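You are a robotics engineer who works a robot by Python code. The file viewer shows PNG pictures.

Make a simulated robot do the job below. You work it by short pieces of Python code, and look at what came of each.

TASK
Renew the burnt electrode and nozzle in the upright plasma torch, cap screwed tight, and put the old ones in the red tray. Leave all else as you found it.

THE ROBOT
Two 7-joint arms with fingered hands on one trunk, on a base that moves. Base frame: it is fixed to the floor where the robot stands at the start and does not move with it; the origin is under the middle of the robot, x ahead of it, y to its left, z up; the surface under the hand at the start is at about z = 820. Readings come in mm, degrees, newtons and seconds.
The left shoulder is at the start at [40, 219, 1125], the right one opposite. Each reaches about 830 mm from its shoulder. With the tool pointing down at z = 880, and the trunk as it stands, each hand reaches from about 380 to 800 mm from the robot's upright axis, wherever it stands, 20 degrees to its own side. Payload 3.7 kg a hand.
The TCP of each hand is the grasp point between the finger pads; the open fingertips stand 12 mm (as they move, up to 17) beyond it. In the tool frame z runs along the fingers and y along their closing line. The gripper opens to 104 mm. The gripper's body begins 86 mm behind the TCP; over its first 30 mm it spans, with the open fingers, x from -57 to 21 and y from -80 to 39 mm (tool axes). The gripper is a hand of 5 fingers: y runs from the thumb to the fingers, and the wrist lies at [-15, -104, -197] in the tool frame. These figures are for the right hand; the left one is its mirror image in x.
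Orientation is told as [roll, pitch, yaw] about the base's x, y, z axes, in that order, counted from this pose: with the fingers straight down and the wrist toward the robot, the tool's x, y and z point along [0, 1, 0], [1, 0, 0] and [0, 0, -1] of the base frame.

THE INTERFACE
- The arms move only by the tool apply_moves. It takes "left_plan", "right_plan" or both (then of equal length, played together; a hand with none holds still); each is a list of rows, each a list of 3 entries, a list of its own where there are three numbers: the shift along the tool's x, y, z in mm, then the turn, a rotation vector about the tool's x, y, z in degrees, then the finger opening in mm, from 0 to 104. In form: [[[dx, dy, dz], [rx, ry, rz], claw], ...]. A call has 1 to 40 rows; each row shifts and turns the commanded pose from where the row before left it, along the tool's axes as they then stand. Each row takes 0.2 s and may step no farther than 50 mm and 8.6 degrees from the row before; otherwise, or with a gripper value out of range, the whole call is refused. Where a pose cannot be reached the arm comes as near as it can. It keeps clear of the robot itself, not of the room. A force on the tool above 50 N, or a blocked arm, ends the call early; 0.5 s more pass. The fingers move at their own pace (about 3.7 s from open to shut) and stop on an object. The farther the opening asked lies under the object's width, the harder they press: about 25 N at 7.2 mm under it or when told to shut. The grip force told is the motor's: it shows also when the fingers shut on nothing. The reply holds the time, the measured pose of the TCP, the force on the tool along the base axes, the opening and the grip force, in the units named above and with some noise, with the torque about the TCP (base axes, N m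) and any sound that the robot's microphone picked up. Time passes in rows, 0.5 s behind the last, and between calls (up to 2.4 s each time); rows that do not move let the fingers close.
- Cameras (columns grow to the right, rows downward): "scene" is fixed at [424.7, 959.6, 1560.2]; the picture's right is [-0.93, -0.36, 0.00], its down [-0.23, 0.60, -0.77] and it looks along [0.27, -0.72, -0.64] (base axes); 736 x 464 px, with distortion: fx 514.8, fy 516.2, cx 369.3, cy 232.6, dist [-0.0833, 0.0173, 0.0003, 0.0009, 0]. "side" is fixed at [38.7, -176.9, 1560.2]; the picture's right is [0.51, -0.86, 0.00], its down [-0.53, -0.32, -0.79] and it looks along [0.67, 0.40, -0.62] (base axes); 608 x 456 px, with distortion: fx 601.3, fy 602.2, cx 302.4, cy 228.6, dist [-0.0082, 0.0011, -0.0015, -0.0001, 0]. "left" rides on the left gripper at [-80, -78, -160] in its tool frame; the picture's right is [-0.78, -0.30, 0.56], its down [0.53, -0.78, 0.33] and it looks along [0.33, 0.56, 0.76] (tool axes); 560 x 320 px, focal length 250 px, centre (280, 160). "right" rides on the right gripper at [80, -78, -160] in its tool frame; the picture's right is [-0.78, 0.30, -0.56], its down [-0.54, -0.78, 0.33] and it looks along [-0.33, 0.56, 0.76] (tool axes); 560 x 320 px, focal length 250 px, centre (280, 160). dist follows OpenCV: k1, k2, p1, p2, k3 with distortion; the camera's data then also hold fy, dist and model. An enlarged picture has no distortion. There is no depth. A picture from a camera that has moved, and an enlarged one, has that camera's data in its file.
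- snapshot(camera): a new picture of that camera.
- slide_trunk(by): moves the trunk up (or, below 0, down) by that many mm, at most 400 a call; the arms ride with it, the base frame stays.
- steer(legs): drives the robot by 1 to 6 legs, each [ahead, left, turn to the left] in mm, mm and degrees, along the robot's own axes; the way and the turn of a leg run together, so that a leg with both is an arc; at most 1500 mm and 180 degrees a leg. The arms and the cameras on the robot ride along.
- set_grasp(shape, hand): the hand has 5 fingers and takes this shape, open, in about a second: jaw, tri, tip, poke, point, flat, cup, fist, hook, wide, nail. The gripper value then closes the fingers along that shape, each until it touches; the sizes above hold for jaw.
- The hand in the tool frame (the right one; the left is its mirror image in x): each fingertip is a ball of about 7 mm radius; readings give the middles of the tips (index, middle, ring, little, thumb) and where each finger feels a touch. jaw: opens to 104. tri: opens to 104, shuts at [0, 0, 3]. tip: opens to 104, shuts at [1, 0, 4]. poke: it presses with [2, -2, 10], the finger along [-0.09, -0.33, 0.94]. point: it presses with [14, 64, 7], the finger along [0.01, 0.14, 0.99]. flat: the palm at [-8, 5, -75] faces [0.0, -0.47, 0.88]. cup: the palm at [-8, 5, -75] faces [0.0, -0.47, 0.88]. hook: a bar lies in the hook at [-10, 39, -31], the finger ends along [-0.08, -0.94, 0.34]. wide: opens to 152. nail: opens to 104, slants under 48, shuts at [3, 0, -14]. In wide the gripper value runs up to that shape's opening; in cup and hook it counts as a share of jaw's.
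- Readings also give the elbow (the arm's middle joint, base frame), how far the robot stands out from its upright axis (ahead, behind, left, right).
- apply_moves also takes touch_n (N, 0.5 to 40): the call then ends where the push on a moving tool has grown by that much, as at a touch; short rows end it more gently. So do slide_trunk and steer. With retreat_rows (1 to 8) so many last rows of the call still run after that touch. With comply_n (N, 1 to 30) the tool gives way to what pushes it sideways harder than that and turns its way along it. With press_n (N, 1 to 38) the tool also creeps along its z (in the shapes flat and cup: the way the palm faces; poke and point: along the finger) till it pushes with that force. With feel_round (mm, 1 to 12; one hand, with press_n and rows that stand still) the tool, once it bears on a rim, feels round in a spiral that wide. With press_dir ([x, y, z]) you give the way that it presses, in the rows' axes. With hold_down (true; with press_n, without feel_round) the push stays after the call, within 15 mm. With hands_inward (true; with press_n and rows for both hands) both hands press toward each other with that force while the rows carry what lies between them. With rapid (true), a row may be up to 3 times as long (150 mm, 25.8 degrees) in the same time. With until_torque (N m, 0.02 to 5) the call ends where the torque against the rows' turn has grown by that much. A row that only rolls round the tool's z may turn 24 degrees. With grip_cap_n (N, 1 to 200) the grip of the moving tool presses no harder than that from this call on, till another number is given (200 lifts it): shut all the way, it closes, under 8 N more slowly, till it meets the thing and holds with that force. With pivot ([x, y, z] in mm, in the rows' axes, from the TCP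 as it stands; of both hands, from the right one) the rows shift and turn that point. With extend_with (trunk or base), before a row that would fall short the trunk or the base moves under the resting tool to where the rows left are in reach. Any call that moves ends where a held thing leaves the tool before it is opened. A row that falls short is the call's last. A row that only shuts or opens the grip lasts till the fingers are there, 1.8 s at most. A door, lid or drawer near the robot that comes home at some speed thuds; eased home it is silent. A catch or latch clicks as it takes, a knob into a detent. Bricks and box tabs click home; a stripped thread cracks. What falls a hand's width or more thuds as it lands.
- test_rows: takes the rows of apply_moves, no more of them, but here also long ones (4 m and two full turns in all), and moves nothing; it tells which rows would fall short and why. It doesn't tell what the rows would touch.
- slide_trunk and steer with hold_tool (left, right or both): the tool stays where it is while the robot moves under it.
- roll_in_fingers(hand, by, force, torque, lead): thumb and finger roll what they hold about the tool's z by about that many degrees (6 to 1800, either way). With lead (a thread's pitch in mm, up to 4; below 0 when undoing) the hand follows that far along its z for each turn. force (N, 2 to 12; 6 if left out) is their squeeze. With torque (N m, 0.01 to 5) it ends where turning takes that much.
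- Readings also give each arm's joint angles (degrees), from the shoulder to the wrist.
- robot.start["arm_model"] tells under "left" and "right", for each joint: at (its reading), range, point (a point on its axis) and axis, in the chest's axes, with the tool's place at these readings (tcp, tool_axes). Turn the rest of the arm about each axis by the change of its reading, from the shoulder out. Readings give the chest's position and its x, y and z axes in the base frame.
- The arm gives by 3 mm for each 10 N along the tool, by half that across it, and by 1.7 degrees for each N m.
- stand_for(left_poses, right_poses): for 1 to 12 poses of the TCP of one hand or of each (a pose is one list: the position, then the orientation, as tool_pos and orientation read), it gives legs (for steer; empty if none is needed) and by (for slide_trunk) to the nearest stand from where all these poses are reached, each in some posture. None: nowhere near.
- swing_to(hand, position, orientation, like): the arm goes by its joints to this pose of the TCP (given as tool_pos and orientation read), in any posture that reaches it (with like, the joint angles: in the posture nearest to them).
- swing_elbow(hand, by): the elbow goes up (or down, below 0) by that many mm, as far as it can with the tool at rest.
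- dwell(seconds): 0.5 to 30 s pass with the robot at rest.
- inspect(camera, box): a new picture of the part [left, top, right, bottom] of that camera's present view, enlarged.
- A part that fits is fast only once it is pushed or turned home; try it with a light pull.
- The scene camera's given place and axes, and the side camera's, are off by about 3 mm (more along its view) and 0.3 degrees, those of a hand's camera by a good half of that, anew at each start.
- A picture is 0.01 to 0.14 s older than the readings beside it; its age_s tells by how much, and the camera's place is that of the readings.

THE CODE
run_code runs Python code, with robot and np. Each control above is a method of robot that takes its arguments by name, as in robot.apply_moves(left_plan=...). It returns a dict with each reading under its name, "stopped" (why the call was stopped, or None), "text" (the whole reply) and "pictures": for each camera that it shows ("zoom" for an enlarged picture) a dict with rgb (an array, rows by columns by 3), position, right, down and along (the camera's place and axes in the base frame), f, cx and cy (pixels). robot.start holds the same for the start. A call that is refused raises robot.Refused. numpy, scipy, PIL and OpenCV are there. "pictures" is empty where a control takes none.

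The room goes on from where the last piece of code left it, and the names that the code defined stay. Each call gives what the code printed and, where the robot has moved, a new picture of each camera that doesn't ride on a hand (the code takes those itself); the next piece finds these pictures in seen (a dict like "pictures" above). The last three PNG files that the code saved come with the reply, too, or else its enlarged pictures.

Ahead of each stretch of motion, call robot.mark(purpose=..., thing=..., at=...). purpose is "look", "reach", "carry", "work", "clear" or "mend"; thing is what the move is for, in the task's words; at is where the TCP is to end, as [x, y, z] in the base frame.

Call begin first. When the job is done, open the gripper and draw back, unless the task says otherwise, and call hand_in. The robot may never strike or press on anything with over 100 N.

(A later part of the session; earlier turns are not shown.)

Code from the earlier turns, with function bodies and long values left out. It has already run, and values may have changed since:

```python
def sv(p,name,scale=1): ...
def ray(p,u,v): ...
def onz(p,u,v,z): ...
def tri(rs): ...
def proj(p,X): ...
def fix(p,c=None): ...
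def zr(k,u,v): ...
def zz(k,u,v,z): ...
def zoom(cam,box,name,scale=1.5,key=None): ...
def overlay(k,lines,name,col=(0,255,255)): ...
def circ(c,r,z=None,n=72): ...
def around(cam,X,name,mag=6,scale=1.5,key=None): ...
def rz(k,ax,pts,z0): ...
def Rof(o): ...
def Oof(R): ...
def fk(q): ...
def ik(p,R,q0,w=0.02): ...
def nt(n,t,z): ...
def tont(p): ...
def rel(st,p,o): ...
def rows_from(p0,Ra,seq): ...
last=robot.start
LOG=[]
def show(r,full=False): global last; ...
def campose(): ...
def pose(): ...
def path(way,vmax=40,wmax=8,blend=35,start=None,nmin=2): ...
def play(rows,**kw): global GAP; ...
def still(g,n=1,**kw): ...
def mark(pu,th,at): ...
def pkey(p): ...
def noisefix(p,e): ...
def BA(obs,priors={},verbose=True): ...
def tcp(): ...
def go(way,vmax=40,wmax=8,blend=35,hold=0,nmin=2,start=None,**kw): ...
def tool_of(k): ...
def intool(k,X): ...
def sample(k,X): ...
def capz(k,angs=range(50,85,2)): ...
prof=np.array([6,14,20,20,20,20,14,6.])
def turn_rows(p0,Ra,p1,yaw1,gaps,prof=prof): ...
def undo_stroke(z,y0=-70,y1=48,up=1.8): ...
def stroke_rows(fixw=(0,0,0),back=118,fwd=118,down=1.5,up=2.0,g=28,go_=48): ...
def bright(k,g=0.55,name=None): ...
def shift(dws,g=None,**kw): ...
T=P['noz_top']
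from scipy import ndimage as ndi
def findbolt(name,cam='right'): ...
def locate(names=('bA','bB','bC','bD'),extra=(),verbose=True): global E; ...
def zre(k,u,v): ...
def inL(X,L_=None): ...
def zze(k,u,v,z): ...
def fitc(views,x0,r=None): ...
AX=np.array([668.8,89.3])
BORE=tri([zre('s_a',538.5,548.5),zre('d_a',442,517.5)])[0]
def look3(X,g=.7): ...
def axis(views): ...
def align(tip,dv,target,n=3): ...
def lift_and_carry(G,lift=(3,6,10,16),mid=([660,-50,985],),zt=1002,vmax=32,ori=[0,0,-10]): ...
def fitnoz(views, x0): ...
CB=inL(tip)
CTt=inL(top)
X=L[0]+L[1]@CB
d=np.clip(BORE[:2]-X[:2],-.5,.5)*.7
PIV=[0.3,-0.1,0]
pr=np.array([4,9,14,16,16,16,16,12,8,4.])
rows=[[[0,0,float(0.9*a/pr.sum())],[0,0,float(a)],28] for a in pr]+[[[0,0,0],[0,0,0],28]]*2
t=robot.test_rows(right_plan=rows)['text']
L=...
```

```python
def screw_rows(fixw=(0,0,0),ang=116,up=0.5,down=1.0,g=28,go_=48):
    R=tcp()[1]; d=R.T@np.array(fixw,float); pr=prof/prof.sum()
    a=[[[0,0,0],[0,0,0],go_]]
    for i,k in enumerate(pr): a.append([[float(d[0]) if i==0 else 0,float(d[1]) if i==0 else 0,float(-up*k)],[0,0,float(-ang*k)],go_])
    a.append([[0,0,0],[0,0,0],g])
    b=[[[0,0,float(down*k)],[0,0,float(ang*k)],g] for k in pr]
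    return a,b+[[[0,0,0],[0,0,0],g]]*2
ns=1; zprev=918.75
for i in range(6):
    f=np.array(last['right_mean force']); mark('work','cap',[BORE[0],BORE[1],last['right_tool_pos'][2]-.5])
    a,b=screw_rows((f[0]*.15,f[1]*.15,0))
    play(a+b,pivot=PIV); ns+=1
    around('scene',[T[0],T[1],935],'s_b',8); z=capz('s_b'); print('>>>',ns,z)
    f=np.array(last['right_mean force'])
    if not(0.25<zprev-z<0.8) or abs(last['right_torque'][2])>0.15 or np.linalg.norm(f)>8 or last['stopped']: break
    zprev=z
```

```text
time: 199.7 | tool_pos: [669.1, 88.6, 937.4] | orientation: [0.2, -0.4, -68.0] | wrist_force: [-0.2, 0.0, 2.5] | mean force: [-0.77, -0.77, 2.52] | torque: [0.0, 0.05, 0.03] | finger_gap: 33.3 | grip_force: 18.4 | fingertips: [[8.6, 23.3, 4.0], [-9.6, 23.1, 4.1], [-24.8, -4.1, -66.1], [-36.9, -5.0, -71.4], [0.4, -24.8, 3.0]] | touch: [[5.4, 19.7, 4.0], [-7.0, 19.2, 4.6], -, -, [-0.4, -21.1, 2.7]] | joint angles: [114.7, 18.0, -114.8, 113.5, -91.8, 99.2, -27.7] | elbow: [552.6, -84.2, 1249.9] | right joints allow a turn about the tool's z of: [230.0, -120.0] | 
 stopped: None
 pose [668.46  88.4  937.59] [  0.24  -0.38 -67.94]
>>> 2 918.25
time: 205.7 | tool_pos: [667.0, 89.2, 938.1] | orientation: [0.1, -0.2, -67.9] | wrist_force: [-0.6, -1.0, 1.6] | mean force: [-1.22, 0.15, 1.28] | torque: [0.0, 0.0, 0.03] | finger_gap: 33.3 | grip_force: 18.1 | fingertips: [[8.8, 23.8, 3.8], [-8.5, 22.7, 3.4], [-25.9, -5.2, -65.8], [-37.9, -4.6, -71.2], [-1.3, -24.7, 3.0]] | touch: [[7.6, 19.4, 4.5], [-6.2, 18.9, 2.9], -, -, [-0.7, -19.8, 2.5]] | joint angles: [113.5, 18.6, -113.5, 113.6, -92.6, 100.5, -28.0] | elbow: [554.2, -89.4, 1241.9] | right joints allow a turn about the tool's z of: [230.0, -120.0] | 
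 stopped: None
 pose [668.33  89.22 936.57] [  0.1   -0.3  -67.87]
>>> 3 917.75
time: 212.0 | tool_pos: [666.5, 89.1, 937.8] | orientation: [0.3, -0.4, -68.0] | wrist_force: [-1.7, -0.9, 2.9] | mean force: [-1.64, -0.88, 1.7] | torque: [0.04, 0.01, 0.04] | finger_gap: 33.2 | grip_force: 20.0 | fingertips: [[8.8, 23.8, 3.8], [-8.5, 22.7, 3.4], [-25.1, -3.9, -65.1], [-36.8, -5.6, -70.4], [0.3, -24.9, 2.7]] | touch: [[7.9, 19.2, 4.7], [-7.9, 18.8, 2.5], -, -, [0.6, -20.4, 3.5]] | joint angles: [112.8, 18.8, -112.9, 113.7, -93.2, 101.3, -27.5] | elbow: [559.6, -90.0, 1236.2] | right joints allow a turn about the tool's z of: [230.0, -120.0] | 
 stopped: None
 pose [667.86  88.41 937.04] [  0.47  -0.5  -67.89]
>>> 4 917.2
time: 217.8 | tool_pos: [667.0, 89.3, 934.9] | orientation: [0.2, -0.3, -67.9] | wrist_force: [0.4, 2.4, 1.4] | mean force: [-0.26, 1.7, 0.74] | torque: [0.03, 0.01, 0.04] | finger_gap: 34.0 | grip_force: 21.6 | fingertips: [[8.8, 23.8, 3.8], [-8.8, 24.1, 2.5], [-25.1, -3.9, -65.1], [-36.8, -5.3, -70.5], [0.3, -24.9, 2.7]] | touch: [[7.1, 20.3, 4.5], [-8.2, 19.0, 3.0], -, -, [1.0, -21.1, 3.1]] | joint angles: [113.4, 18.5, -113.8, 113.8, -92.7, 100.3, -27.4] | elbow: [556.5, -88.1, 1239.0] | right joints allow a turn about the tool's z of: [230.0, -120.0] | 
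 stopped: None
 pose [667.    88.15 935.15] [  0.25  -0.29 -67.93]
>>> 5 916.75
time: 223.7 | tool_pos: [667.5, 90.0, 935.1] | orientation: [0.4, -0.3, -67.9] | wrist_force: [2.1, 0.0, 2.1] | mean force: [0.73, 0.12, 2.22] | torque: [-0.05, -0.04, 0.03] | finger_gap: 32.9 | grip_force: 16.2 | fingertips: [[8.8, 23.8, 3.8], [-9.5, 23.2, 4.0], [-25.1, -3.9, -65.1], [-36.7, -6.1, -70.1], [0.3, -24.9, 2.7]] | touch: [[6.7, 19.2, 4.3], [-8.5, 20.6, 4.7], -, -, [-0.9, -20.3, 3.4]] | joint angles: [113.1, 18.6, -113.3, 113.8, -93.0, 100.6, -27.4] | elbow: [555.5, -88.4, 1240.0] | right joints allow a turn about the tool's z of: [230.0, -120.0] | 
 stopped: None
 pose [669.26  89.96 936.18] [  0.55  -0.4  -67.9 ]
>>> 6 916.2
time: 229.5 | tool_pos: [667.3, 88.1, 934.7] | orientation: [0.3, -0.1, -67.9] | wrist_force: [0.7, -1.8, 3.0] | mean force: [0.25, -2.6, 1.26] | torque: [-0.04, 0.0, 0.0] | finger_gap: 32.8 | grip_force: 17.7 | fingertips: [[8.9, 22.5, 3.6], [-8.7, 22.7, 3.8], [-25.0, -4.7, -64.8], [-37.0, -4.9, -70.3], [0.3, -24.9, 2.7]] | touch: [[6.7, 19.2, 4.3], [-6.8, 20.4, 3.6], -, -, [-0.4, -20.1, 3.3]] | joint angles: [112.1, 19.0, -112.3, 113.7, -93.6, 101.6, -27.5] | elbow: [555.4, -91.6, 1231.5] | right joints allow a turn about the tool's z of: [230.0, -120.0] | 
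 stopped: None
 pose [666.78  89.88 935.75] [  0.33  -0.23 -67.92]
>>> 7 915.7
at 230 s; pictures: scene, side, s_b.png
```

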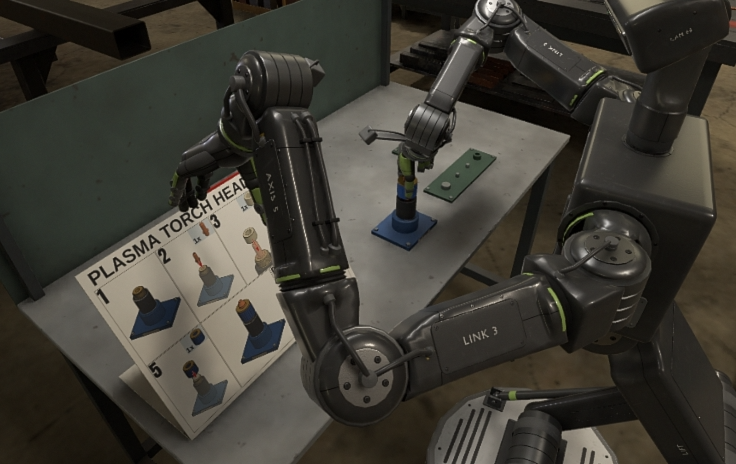

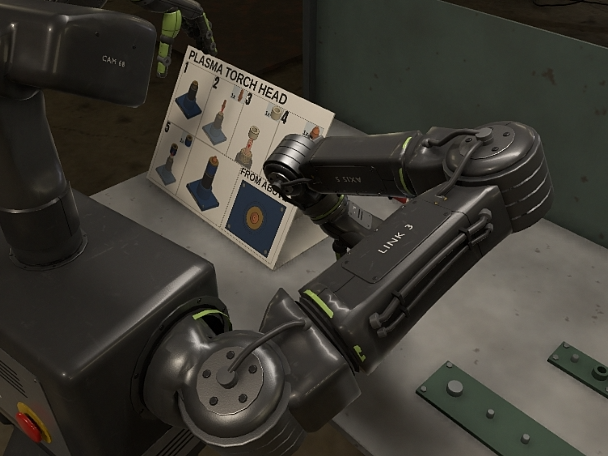

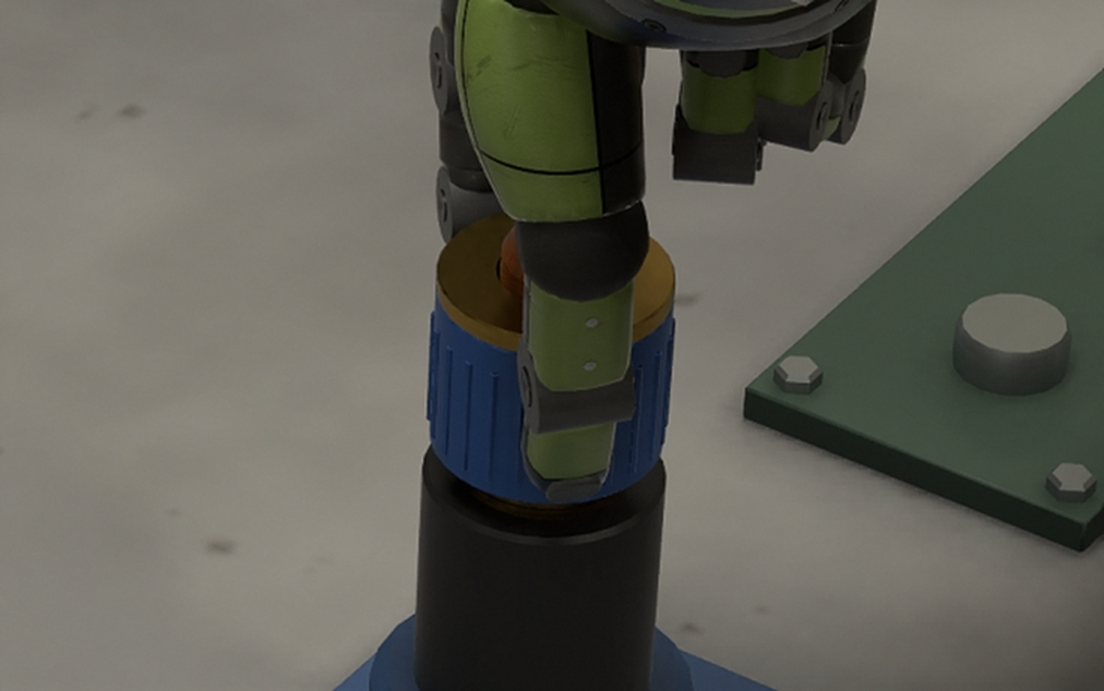

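```python
for i in range(2):
    f=np.array(last['right_mean force']); mark('work','cap',[BORE[0],BORE[1],last['right_tool_pos'][2]-.5])
    a,b=screw_rows((f[0]*.15,f[1]*.15,0))
    play(a,pivot=PIV); play(b,pivot=PIV,until_torque=0.3); ns+=1
    around('scene',[T[0],T[1],935],'s_b',8); z=capz('s_b'); print('>>>',ns,z)
    if last['stopped'] or abs(last['right_torque'][2])>0.15: break
```

```text
time: 233.7 | tool_pos: [667.4, 88.8, 935.4] | orientation: [-0.4, -0.2, 48.0] | wrist_force: [-0.5, -0.7, 0.3] | torque: [0.0, 0.01, -0.02] | finger_gap: 31.6 | grip_force: 20.7 | fingertips: [[8.1, 23.8, 3.4], [-8.9, 23.6, 3.4], [-24.6, -6.7, -59.9], [-35.6, -8.1, -66.4], [-0.2, -24.5, 2.9]] | touch: [[7.6, 21.3, 3.9], [-7.5, 20.1, 3.2], -, -, [0.2, -19.0, 3.2]] | joint angles: [119.3, 51.0, -123.8, 123.1, -93.0, 36.0, -159.9] | elbow: [448.0, -230.4, 1220.2] | right joints allow a turn about the tool's z of: [350.0, 0.0] | 
 stopped: None
 pose [666.35  88.94 934.76] [-0.25 -0.15 48.04]
time: 235.9 | tool_pos: [667.3, 90.6, 934.4] | orientation: [0.2, -0.2, -68.2] | wrist_force: [1.5, 2.7, 1.3] | mean force: [1.18, 2.43, 1.62] | torque: [0.0, 0.01, 0.05] | finger_gap: 33.1 | grip_force: 18.5 | fingertips: [[8.3, 24.9, 3.8], [-10.4, 24.3, 3.0], [-25.1, -4.9, -65.7], [-37.8, -6.7, -71.5], [1.2, -24.2, 2.6]] | touch: [[5.8, 21.1, 3.4], [-6.7, 19.9, 2.9], -, -, [0.9, -19.5, 3.3]] | joint angles: [113.2, 18.5, -113.7, 113.7, -92.7, 100.3, -27.3] | elbow: [556.4, -85.9, 1239.2] | right joints allow a turn about the tool's z of: [230.0, -120.0] | 
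 stopped: None
 pose [667.85  89.5  935.17] [  0.25  -0.24 -68.21]
>>> 8 915.2
time: 240.1 | tool_pos: [667.4, 89.4, 933.7] | orientation: [-0.3, -0.3, 47.9] | wrist_force: [-2.0, -1.2, 0.1] | torque: [0.03, 0.01, 0.08] | finger_gap: 33.0 | grip_force: 23.6 | fingertips: [[9.3, 24.2, 4.3], [-9.1, 24.0, 3.1], [-25.4, -6.8, -60.3], [-36.9, -8.0, -67.3], [1.1, -23.0, 1.6]] | touch: [[5.4, 21.4, 3.9], [-6.7, 19.6, 3.5], -, -, [0.1, -19.4, 2.8]] | joint angles: [121.1, 50.1, -126.3, 123.2, -92.8, 34.2, -159.4] | elbow: [448.6, -227.4, 1227.8] | right joints allow a turn about the tool's z of: [340.0, 0.0] | 
 stopped: None
 pose [667.09  89.45 933.74] [-0.36 -0.32 47.97]
time: 242.7 | tool_pos: [667.7, 90.1, 932.4] | orientation: [0.4, -0.2, -67.7] | wrist_force: [0.6, 1.1, 1.7] | mean force: [0.83, -0.16, 0.16] | torque: [-0.02, 0.0, 0.03] | finger_gap: 33.2 | grip_force: 17.6 | fingertips: [[8.0, 25.0, 4.0], [-10.5, 24.7, 4.3], [-25.2, -4.4, -65.3], [-37.1, -5.7, -71.3], [0.2, -24.1, 3.4]] | touch: [[5.4, 21.0, 3.2], [-7.1, 19.3, 4.4], -, -, [-0.4, -19.1, 2.6]] | joint angles: [112.8, 18.7, -113.3, 113.9, -93.4, 100.5, -27.4] | elbow: [556.1, -90.0, 1239.5] | right joints allow a turn about the tool's z of: [230.0, -120.0] | 
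 stopped: None
 pose [667.96  89.45 932.63] [  0.47  -0.06 -67.63]
>>> 9 914.7
at 243 s; pictures: scene, side, s_b.png
```

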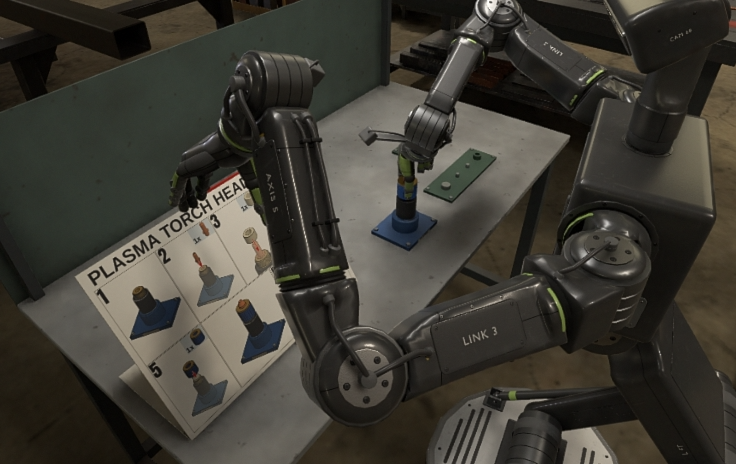

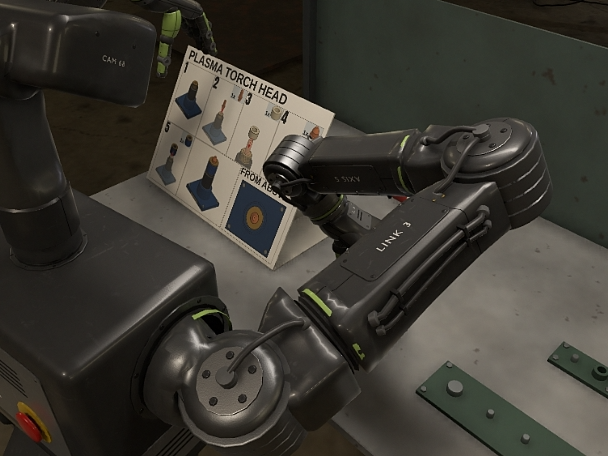

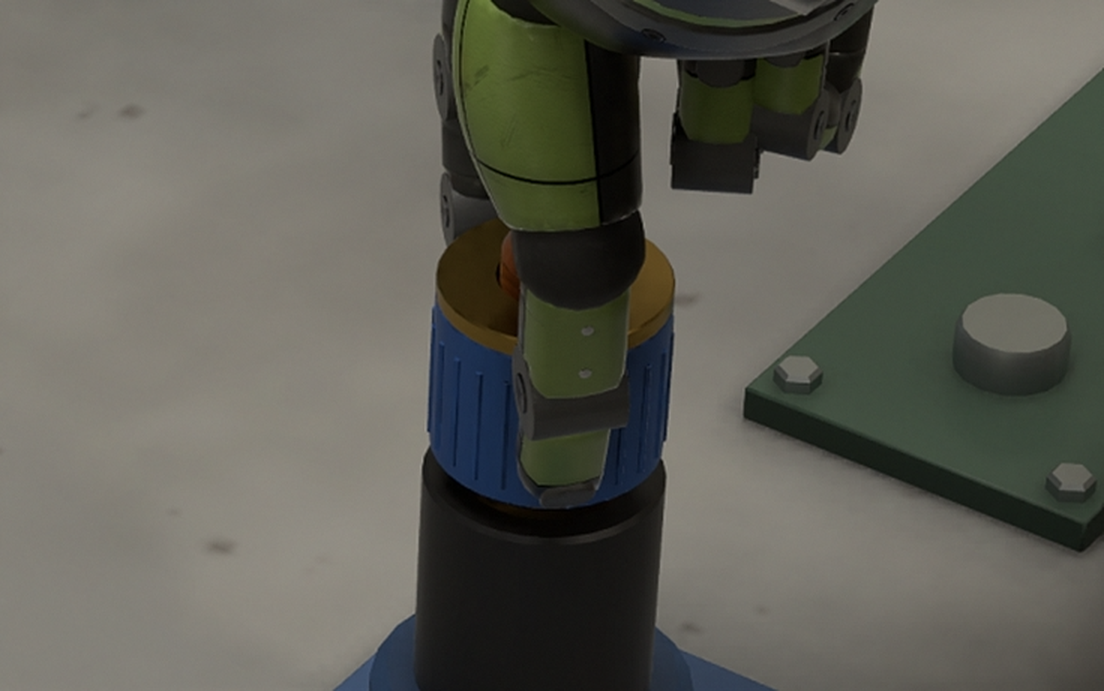

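```python
mark('work','cap',[BORE[0],BORE[1],932.5])
a,b=screw_rows((0.1,0,0),ang=100,up=0.3,g=25)
play(a,pivot=PIV)
around('right',[AX[0],AX[1],935],'r_c0',3.5,2)
play([[[0,0,0.03],[0,0,4],25]]*24,pivot=PIV,until_torque=0.4)
around('scene',[T[0],T[1],935],'s_b',8); print(capz('s_torch',range(75,115,2)),capz('s_b',range(75,115,2)))
around('right',[AX[0],AX[1],935],'r_c1',3.5,2); bright('r_c0',.6); bright('r_c1',.6)
```

```text
time: 246.6 | tool_pos: [667.1, 89.2, 930.0] | orientation: [-0.4, -0.1, 31.9] | wrist_force: [-0.2, 0.9, 0.5] | torque: [0.02, -0.04, 0.03] | finger_gap: 32.4 | grip_force: 25.3 | fingertips: [[8.8, 22.7, 4.5], [-8.3, 24.2, 4.2], [-24.3, -6.9, -59.2], [-35.4, -7.5, -65.4], [0.2, -24.1, 3.4]] | touch: [[7.6, 19.4, 4.5], [-8.1, 20.4, 4.2], -, -, [0.7, -20.4, 3.1]] | joint angles: [119.9, 49.0, -124.0, 128.1, -111.7, 42.8, -127.5] | elbow: [456.0, -226.0, 1226.2] | right joints allow a turn about the tool's z of: [330.0, -20.0] | 
 stopped: None
 pose [667.8   89.41 933.05] [-0.28 -0.12 31.88]
time: 250.8 | tool_pos: [667.4, 89.6, 930.2] | orientation: [-0.1, -0.3, -15.9] | wrist_force: [-0.1, 0.5, 0.1] | torque: [-0.02, -0.01, 0.32] | finger_gap: 30.5 | grip_force: 20.4 | fingertips: [[9.8, 22.7, 4.1], [-8.8, 25.1, 3.7], [-24.7, -4.5, -65.4], [-37.4, -6.8, -70.6], [-1.2, -25.2, 3.3]] | touch: [[8.2, 18.8, 3.7], [-5.6, 20.8, 3.8], -, -, [-0.8, -19.6, 3.7]] | joint angles: [116.3, 34.3, -117.2, 130.6, -117.9, 78.2, -68.4] | elbow: [510.5, -165.8, 1236.9] | right joints allow a turn about the tool's z of: [280.0, -70.0] | stopped in row 13 (right hand): the torque grew by the amount asked; the commanded pose is now the measured one | 
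 stopped: stopped in row 13 (right hand): the torque grew by the amount asked; the commanded pose is now the measured one
 pose [667.8   90.03 932.73] [ -0.02  -0.37 -16.09]
914.65 914.55
at 251 s; pictures: scene, side, s_b.png, r_c0.png, r_c1.png
```

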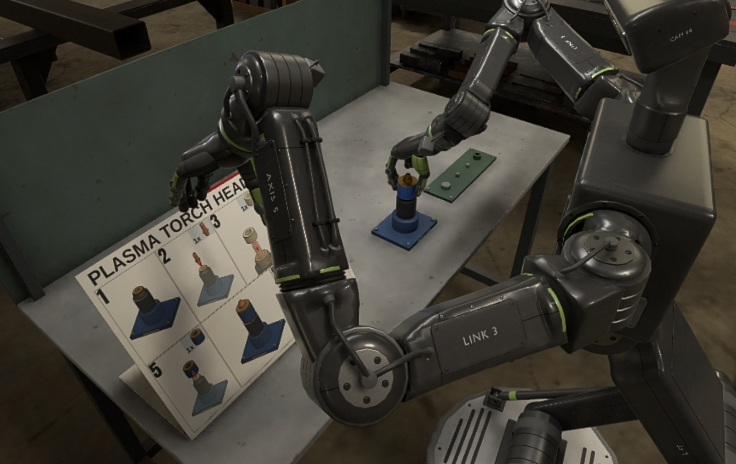

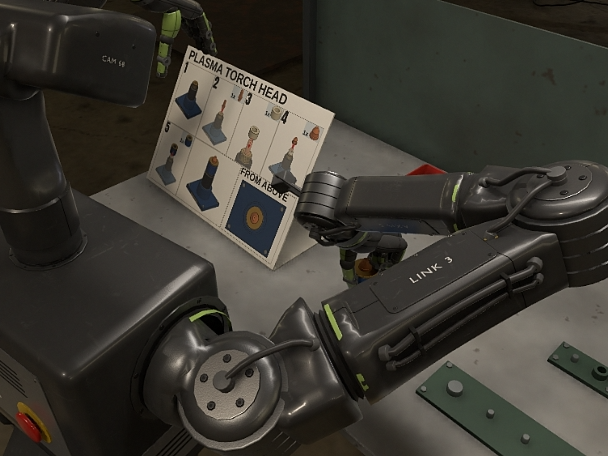

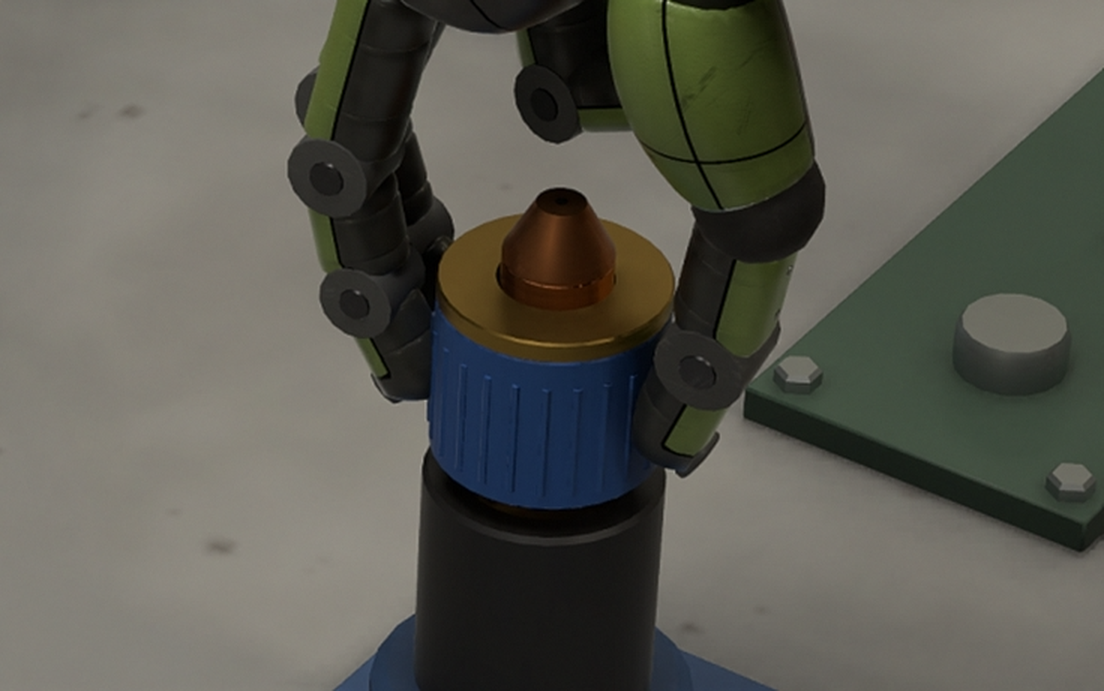

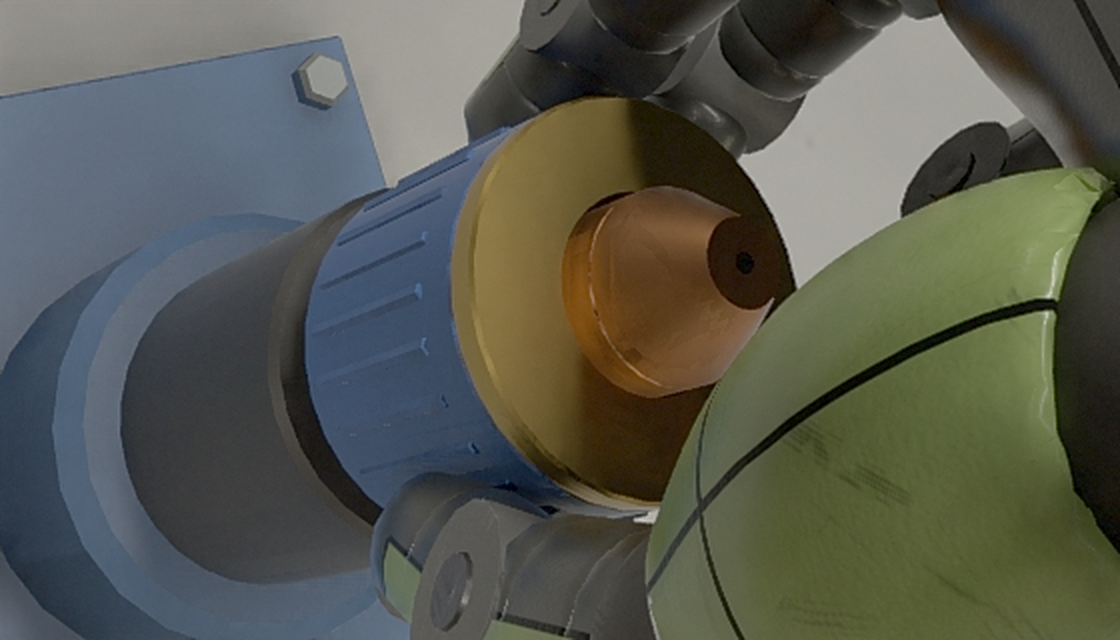

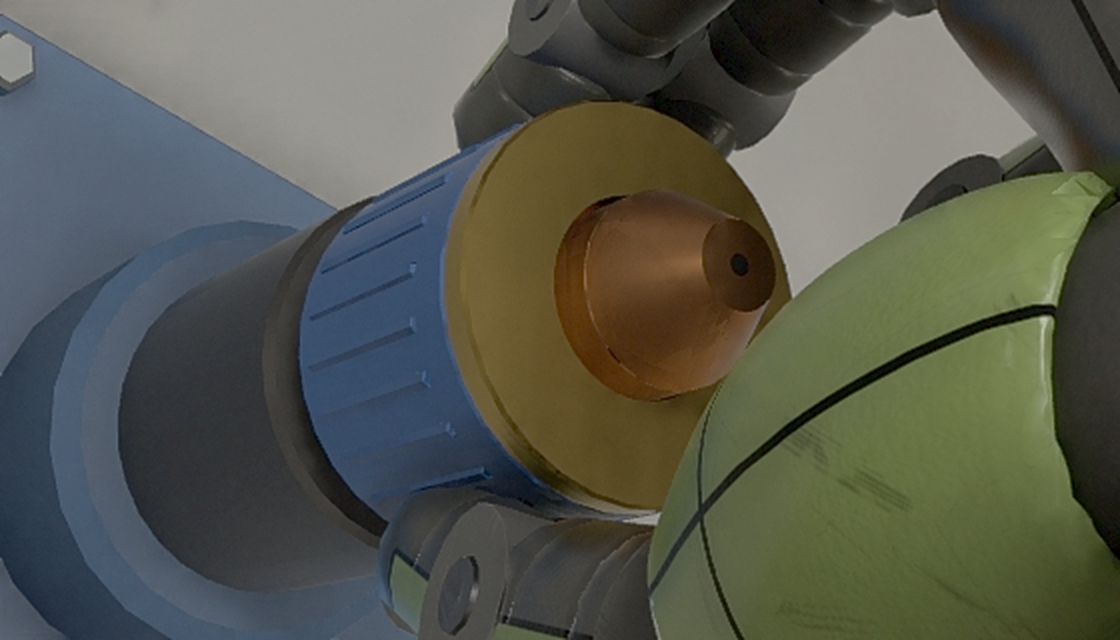

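```python
def ribphase(k,a0,a1):
    a=np.arange(a0,a1,0.25); zs=np.arange(922,936,0.5); ar=np.radians(a)
    X=np.stack(np.broadcast_arrays(BORE[0]+21.4*np.cos(ar)[:,None],BORE[1]+21.4*np.sin(ar)[:,None],zs[None]),-1)
    b=sample(k,X)[...,2].mean(1); b=np.abs(b-ndi.median_filter(b,45)); 
    return round(float(np.degrees(np.angle((b*np.exp(1j*24*ar)).sum()))/24%15),2)
print('start',ribphase('s_torch',75,135),'now',ribphase('s_b',75,135))
play([[[0,0,0],[0,0,1.5],25]]*6,pivot=PIV,until_torque=0.25)
around('scene',[T[0],T[1],935],'s_c',8); print('after',ribphase('s_c',75,135),capz('s_c',range(75,115,2)))
```

```text
start 14.95 now 1.02
time: 252.3 | tool_pos: [667.1, 90.4, 933.1] | orientation: [-0.1, -0.3, -19.5] | wrist_force: [1.3, 2.2, -0.2] | torque: [0.01, -0.03, 0.55] | finger_gap: 29.9 | grip_force: 18.9 | fingertips: [[9.8, 22.7, 4.1], [-9.3, 24.3, 3.7], [-24.7, -4.5, -65.4], [-37.4, -6.8, -70.6], [-1.2, -25.2, 3.3]] | touch: [[8.0, 18.9, 4.3], [-6.9, 19.8, 4.0], -, -, [-1.1, -20.6, 2.6]] | joint angles: [116.0, 33.1, -116.8, 130.0, -116.8, 80.4, -65.3] | elbow: [516.0, -161.7, 1237.1] | right joints allow a turn about the tool's z of: [280.0, -70.0] | stopped in row 4 (right hand): the torque grew by the amount asked; the commanded pose is now the measured one | 
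 stopped: stopped in row 4 (right hand): the torque grew by the amount asked; the commanded pose is now the measured one
 pose [668.62  89.55 932.84] [ -0.01  -0.23 -19.36]
after 0.95 914.55
at 252 s; pictures: scene, side, s_c.png
```

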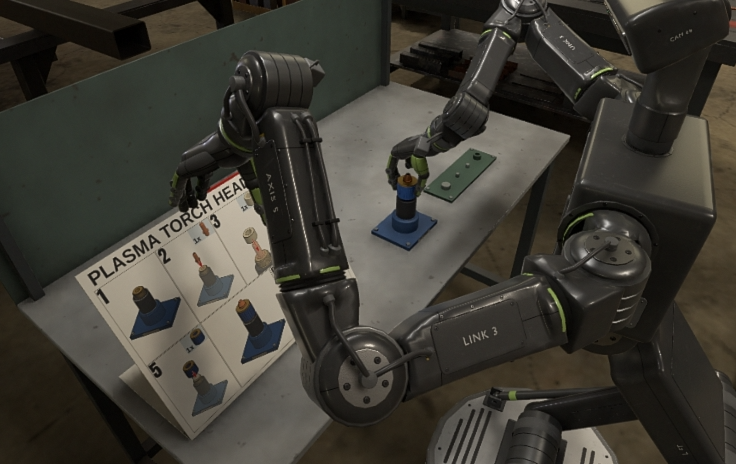

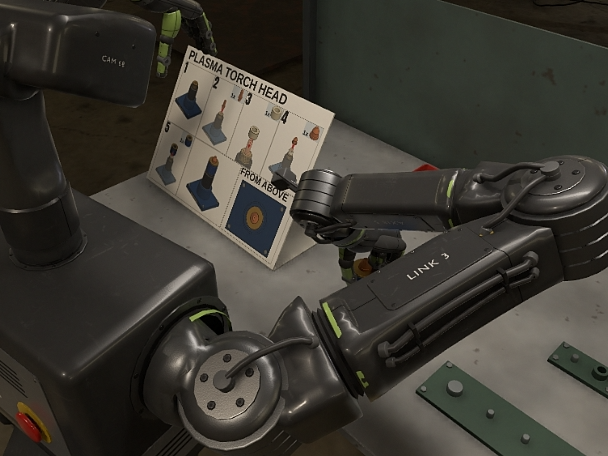

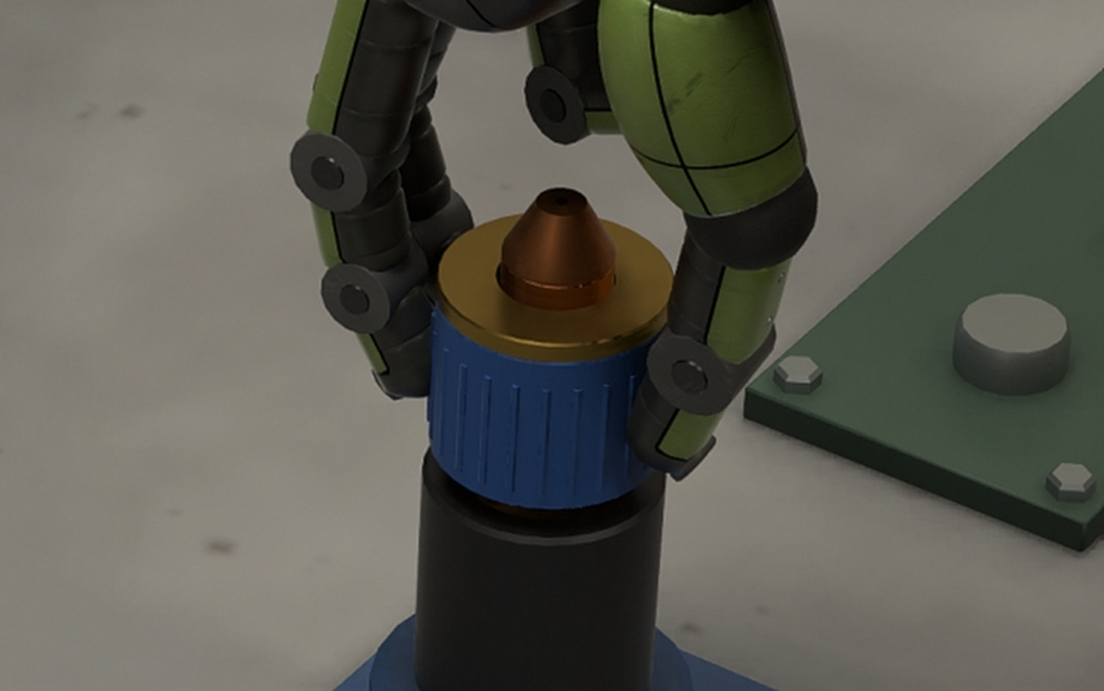

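```python
p0,Ra=tcp()
mark('clear','cap',[665,20,1120])
still(52)
way=[(p0+[0,0,90],[0,0,-17],80),([665,20,1120],[0,0,-8],104)]
rows=path(way,start=tcp(),vmax=32); t=robot.test_rows(right_plan=rows)['text']; print(t)
if t.startswith('every'): play(rows)
around('scene',[T[0],T[1],915],'s_e',6); print(capz('s_torch',range(75,115,2)),capz('s_e',range(75,115,2)),ribphase('s_e',75,135))
around('right',nt(1000,380,835),'r_tr',4,2)
r=robot.snapshot(camera='right'); sv(r['pictures']['right'],'a.png',2)
print([ (l['time'],k) for l in LOG for k in l if 'sound' in k.lower() or 'heard' in k.lower()])
```

```text
time: 253.8 | tool_pos: [666.9, 90.1, 933.3] | orientation: [-0.1, -0.2, -20.3] | wrist_force: [-1.1, 0.4, 0.7] | mean force: [0.51, 0.73, -0.16] | torque: [-0.02, 0.02, -0.01] | finger_gap: 52.1 | grip_force: 0.1 | fingertips: [[8.8, 32.9, 3.8], [-8.3, 32.6, 4.3], [-25.0, -5.9, -56.2], [-36.8, -8.4, -62.7], [-0.3, -34.4, 3.6]] | joint angles: [116.0, 32.6, -116.6, 129.7, -116.2, 81.0, -64.5] | elbow: [518.9, -156.0, 1238.9] | right joints allow a turn about the tool's z of: [280.0, -70.0] | 
 stopped: None
 pose [667.98  90.08 933.4 ] [ -0.03  -0.18 -20.42]
every row is in reach
right fingertips at the last pose, as now bent (base frame): [[699.0, 24.0, 1115.0], [697.0, 7.0, 1115.0], [656.0, -4.0, 1175.0], [652.0, -16.0, 1182.0], [631.0, 24.0, 1116.0]]
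time: 256.6 | tool_pos: [666.5, 18.7, 1117.8] | orientation: [0.1, 0.1, -8.3] | wrist_force: [1.3, 0.1, 0.1] | torque: [0.01, 0.0, 0.02] | finger_gap: 96.8 | grip_force: 0.2 | fingertips: [[8.4, 58.6, 3.0], [-9.6, 58.9, 4.1], [-24.8, -7.9, -55.8], [-37.2, -8.6, -62.4], [-0.3, -60.6, 1.2]] | joint angles: [134.7, 52.3, -102.4, 120.6, -89.8, 84.0, -109.5] | elbow: [408.4, -229.1, 1272.5] | right joints allow a turn about the tool's z of: [310.0, -50.0] | 
 stopped: None
 pose [ 667.18   18.06 1118.82] [ 0.15  0.12 -8.27]
914.65 914.55 1.08
[]
at 261 s; pictures: scene, side, s_e.png, r_tr.png, a.png
```

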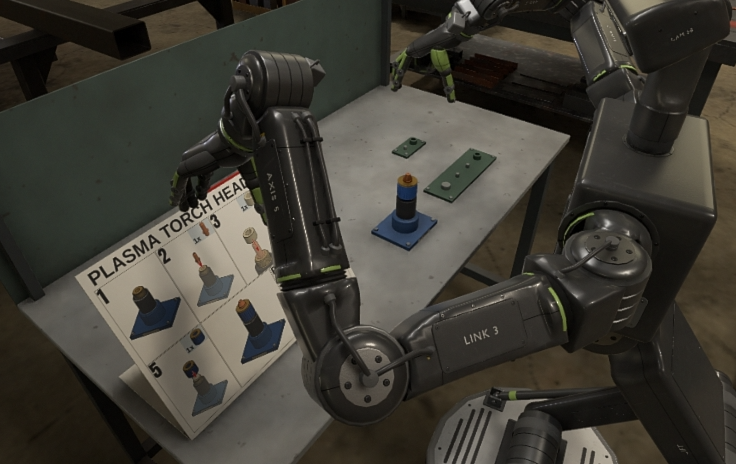

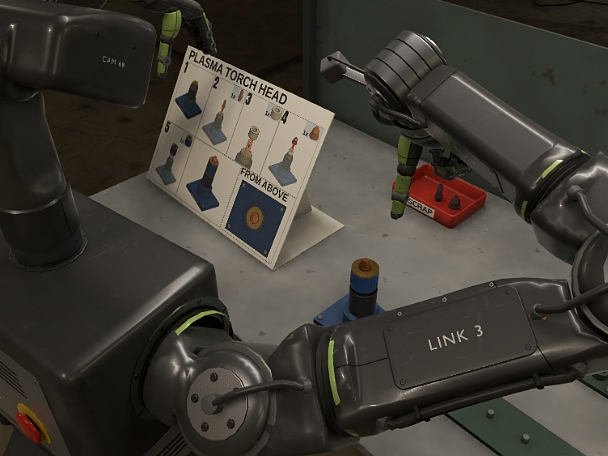

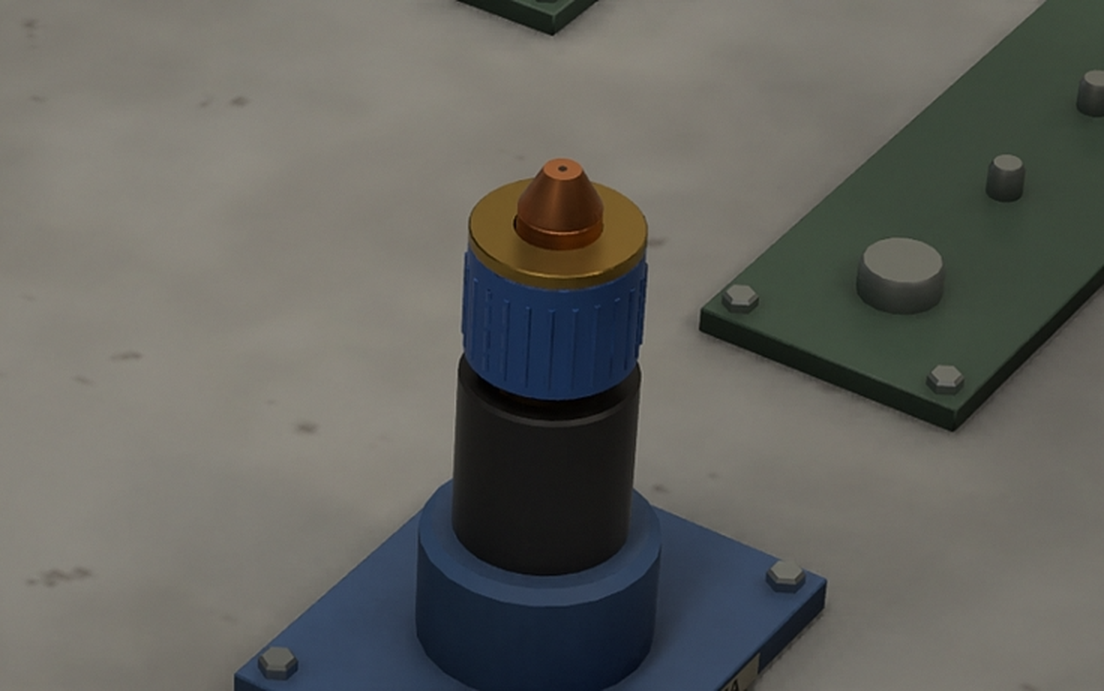

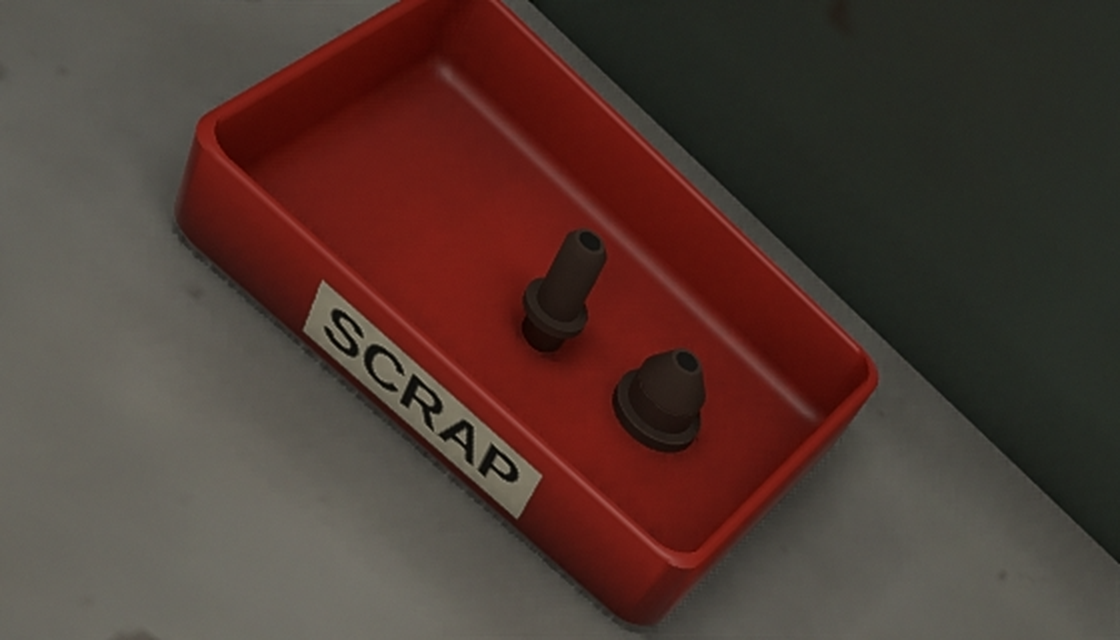

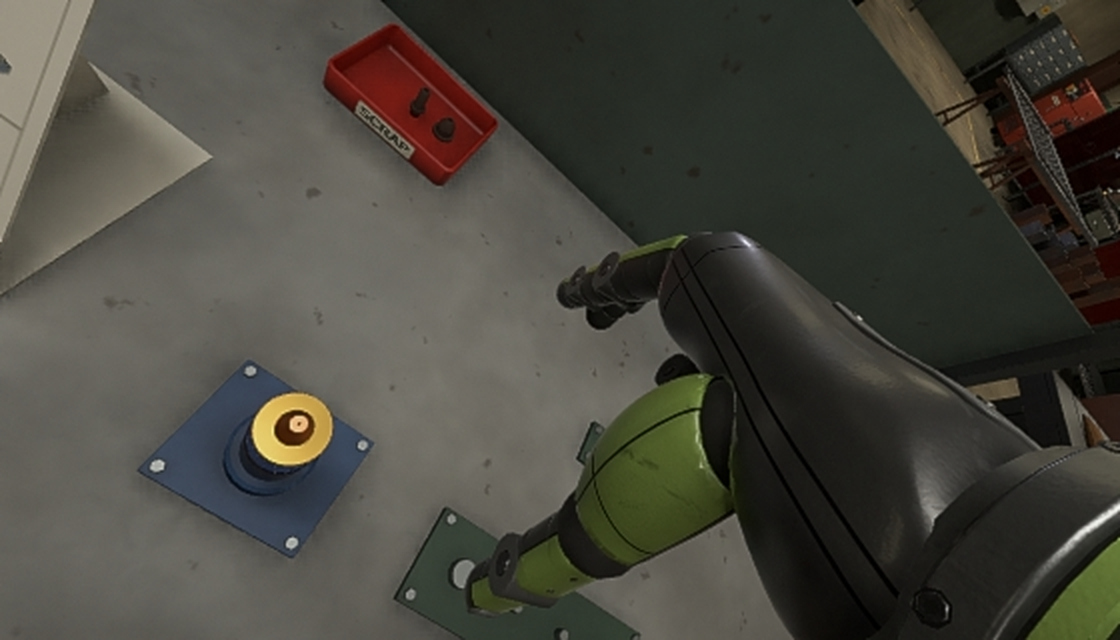

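Request:
hand_in()

```text
Handed in.
```

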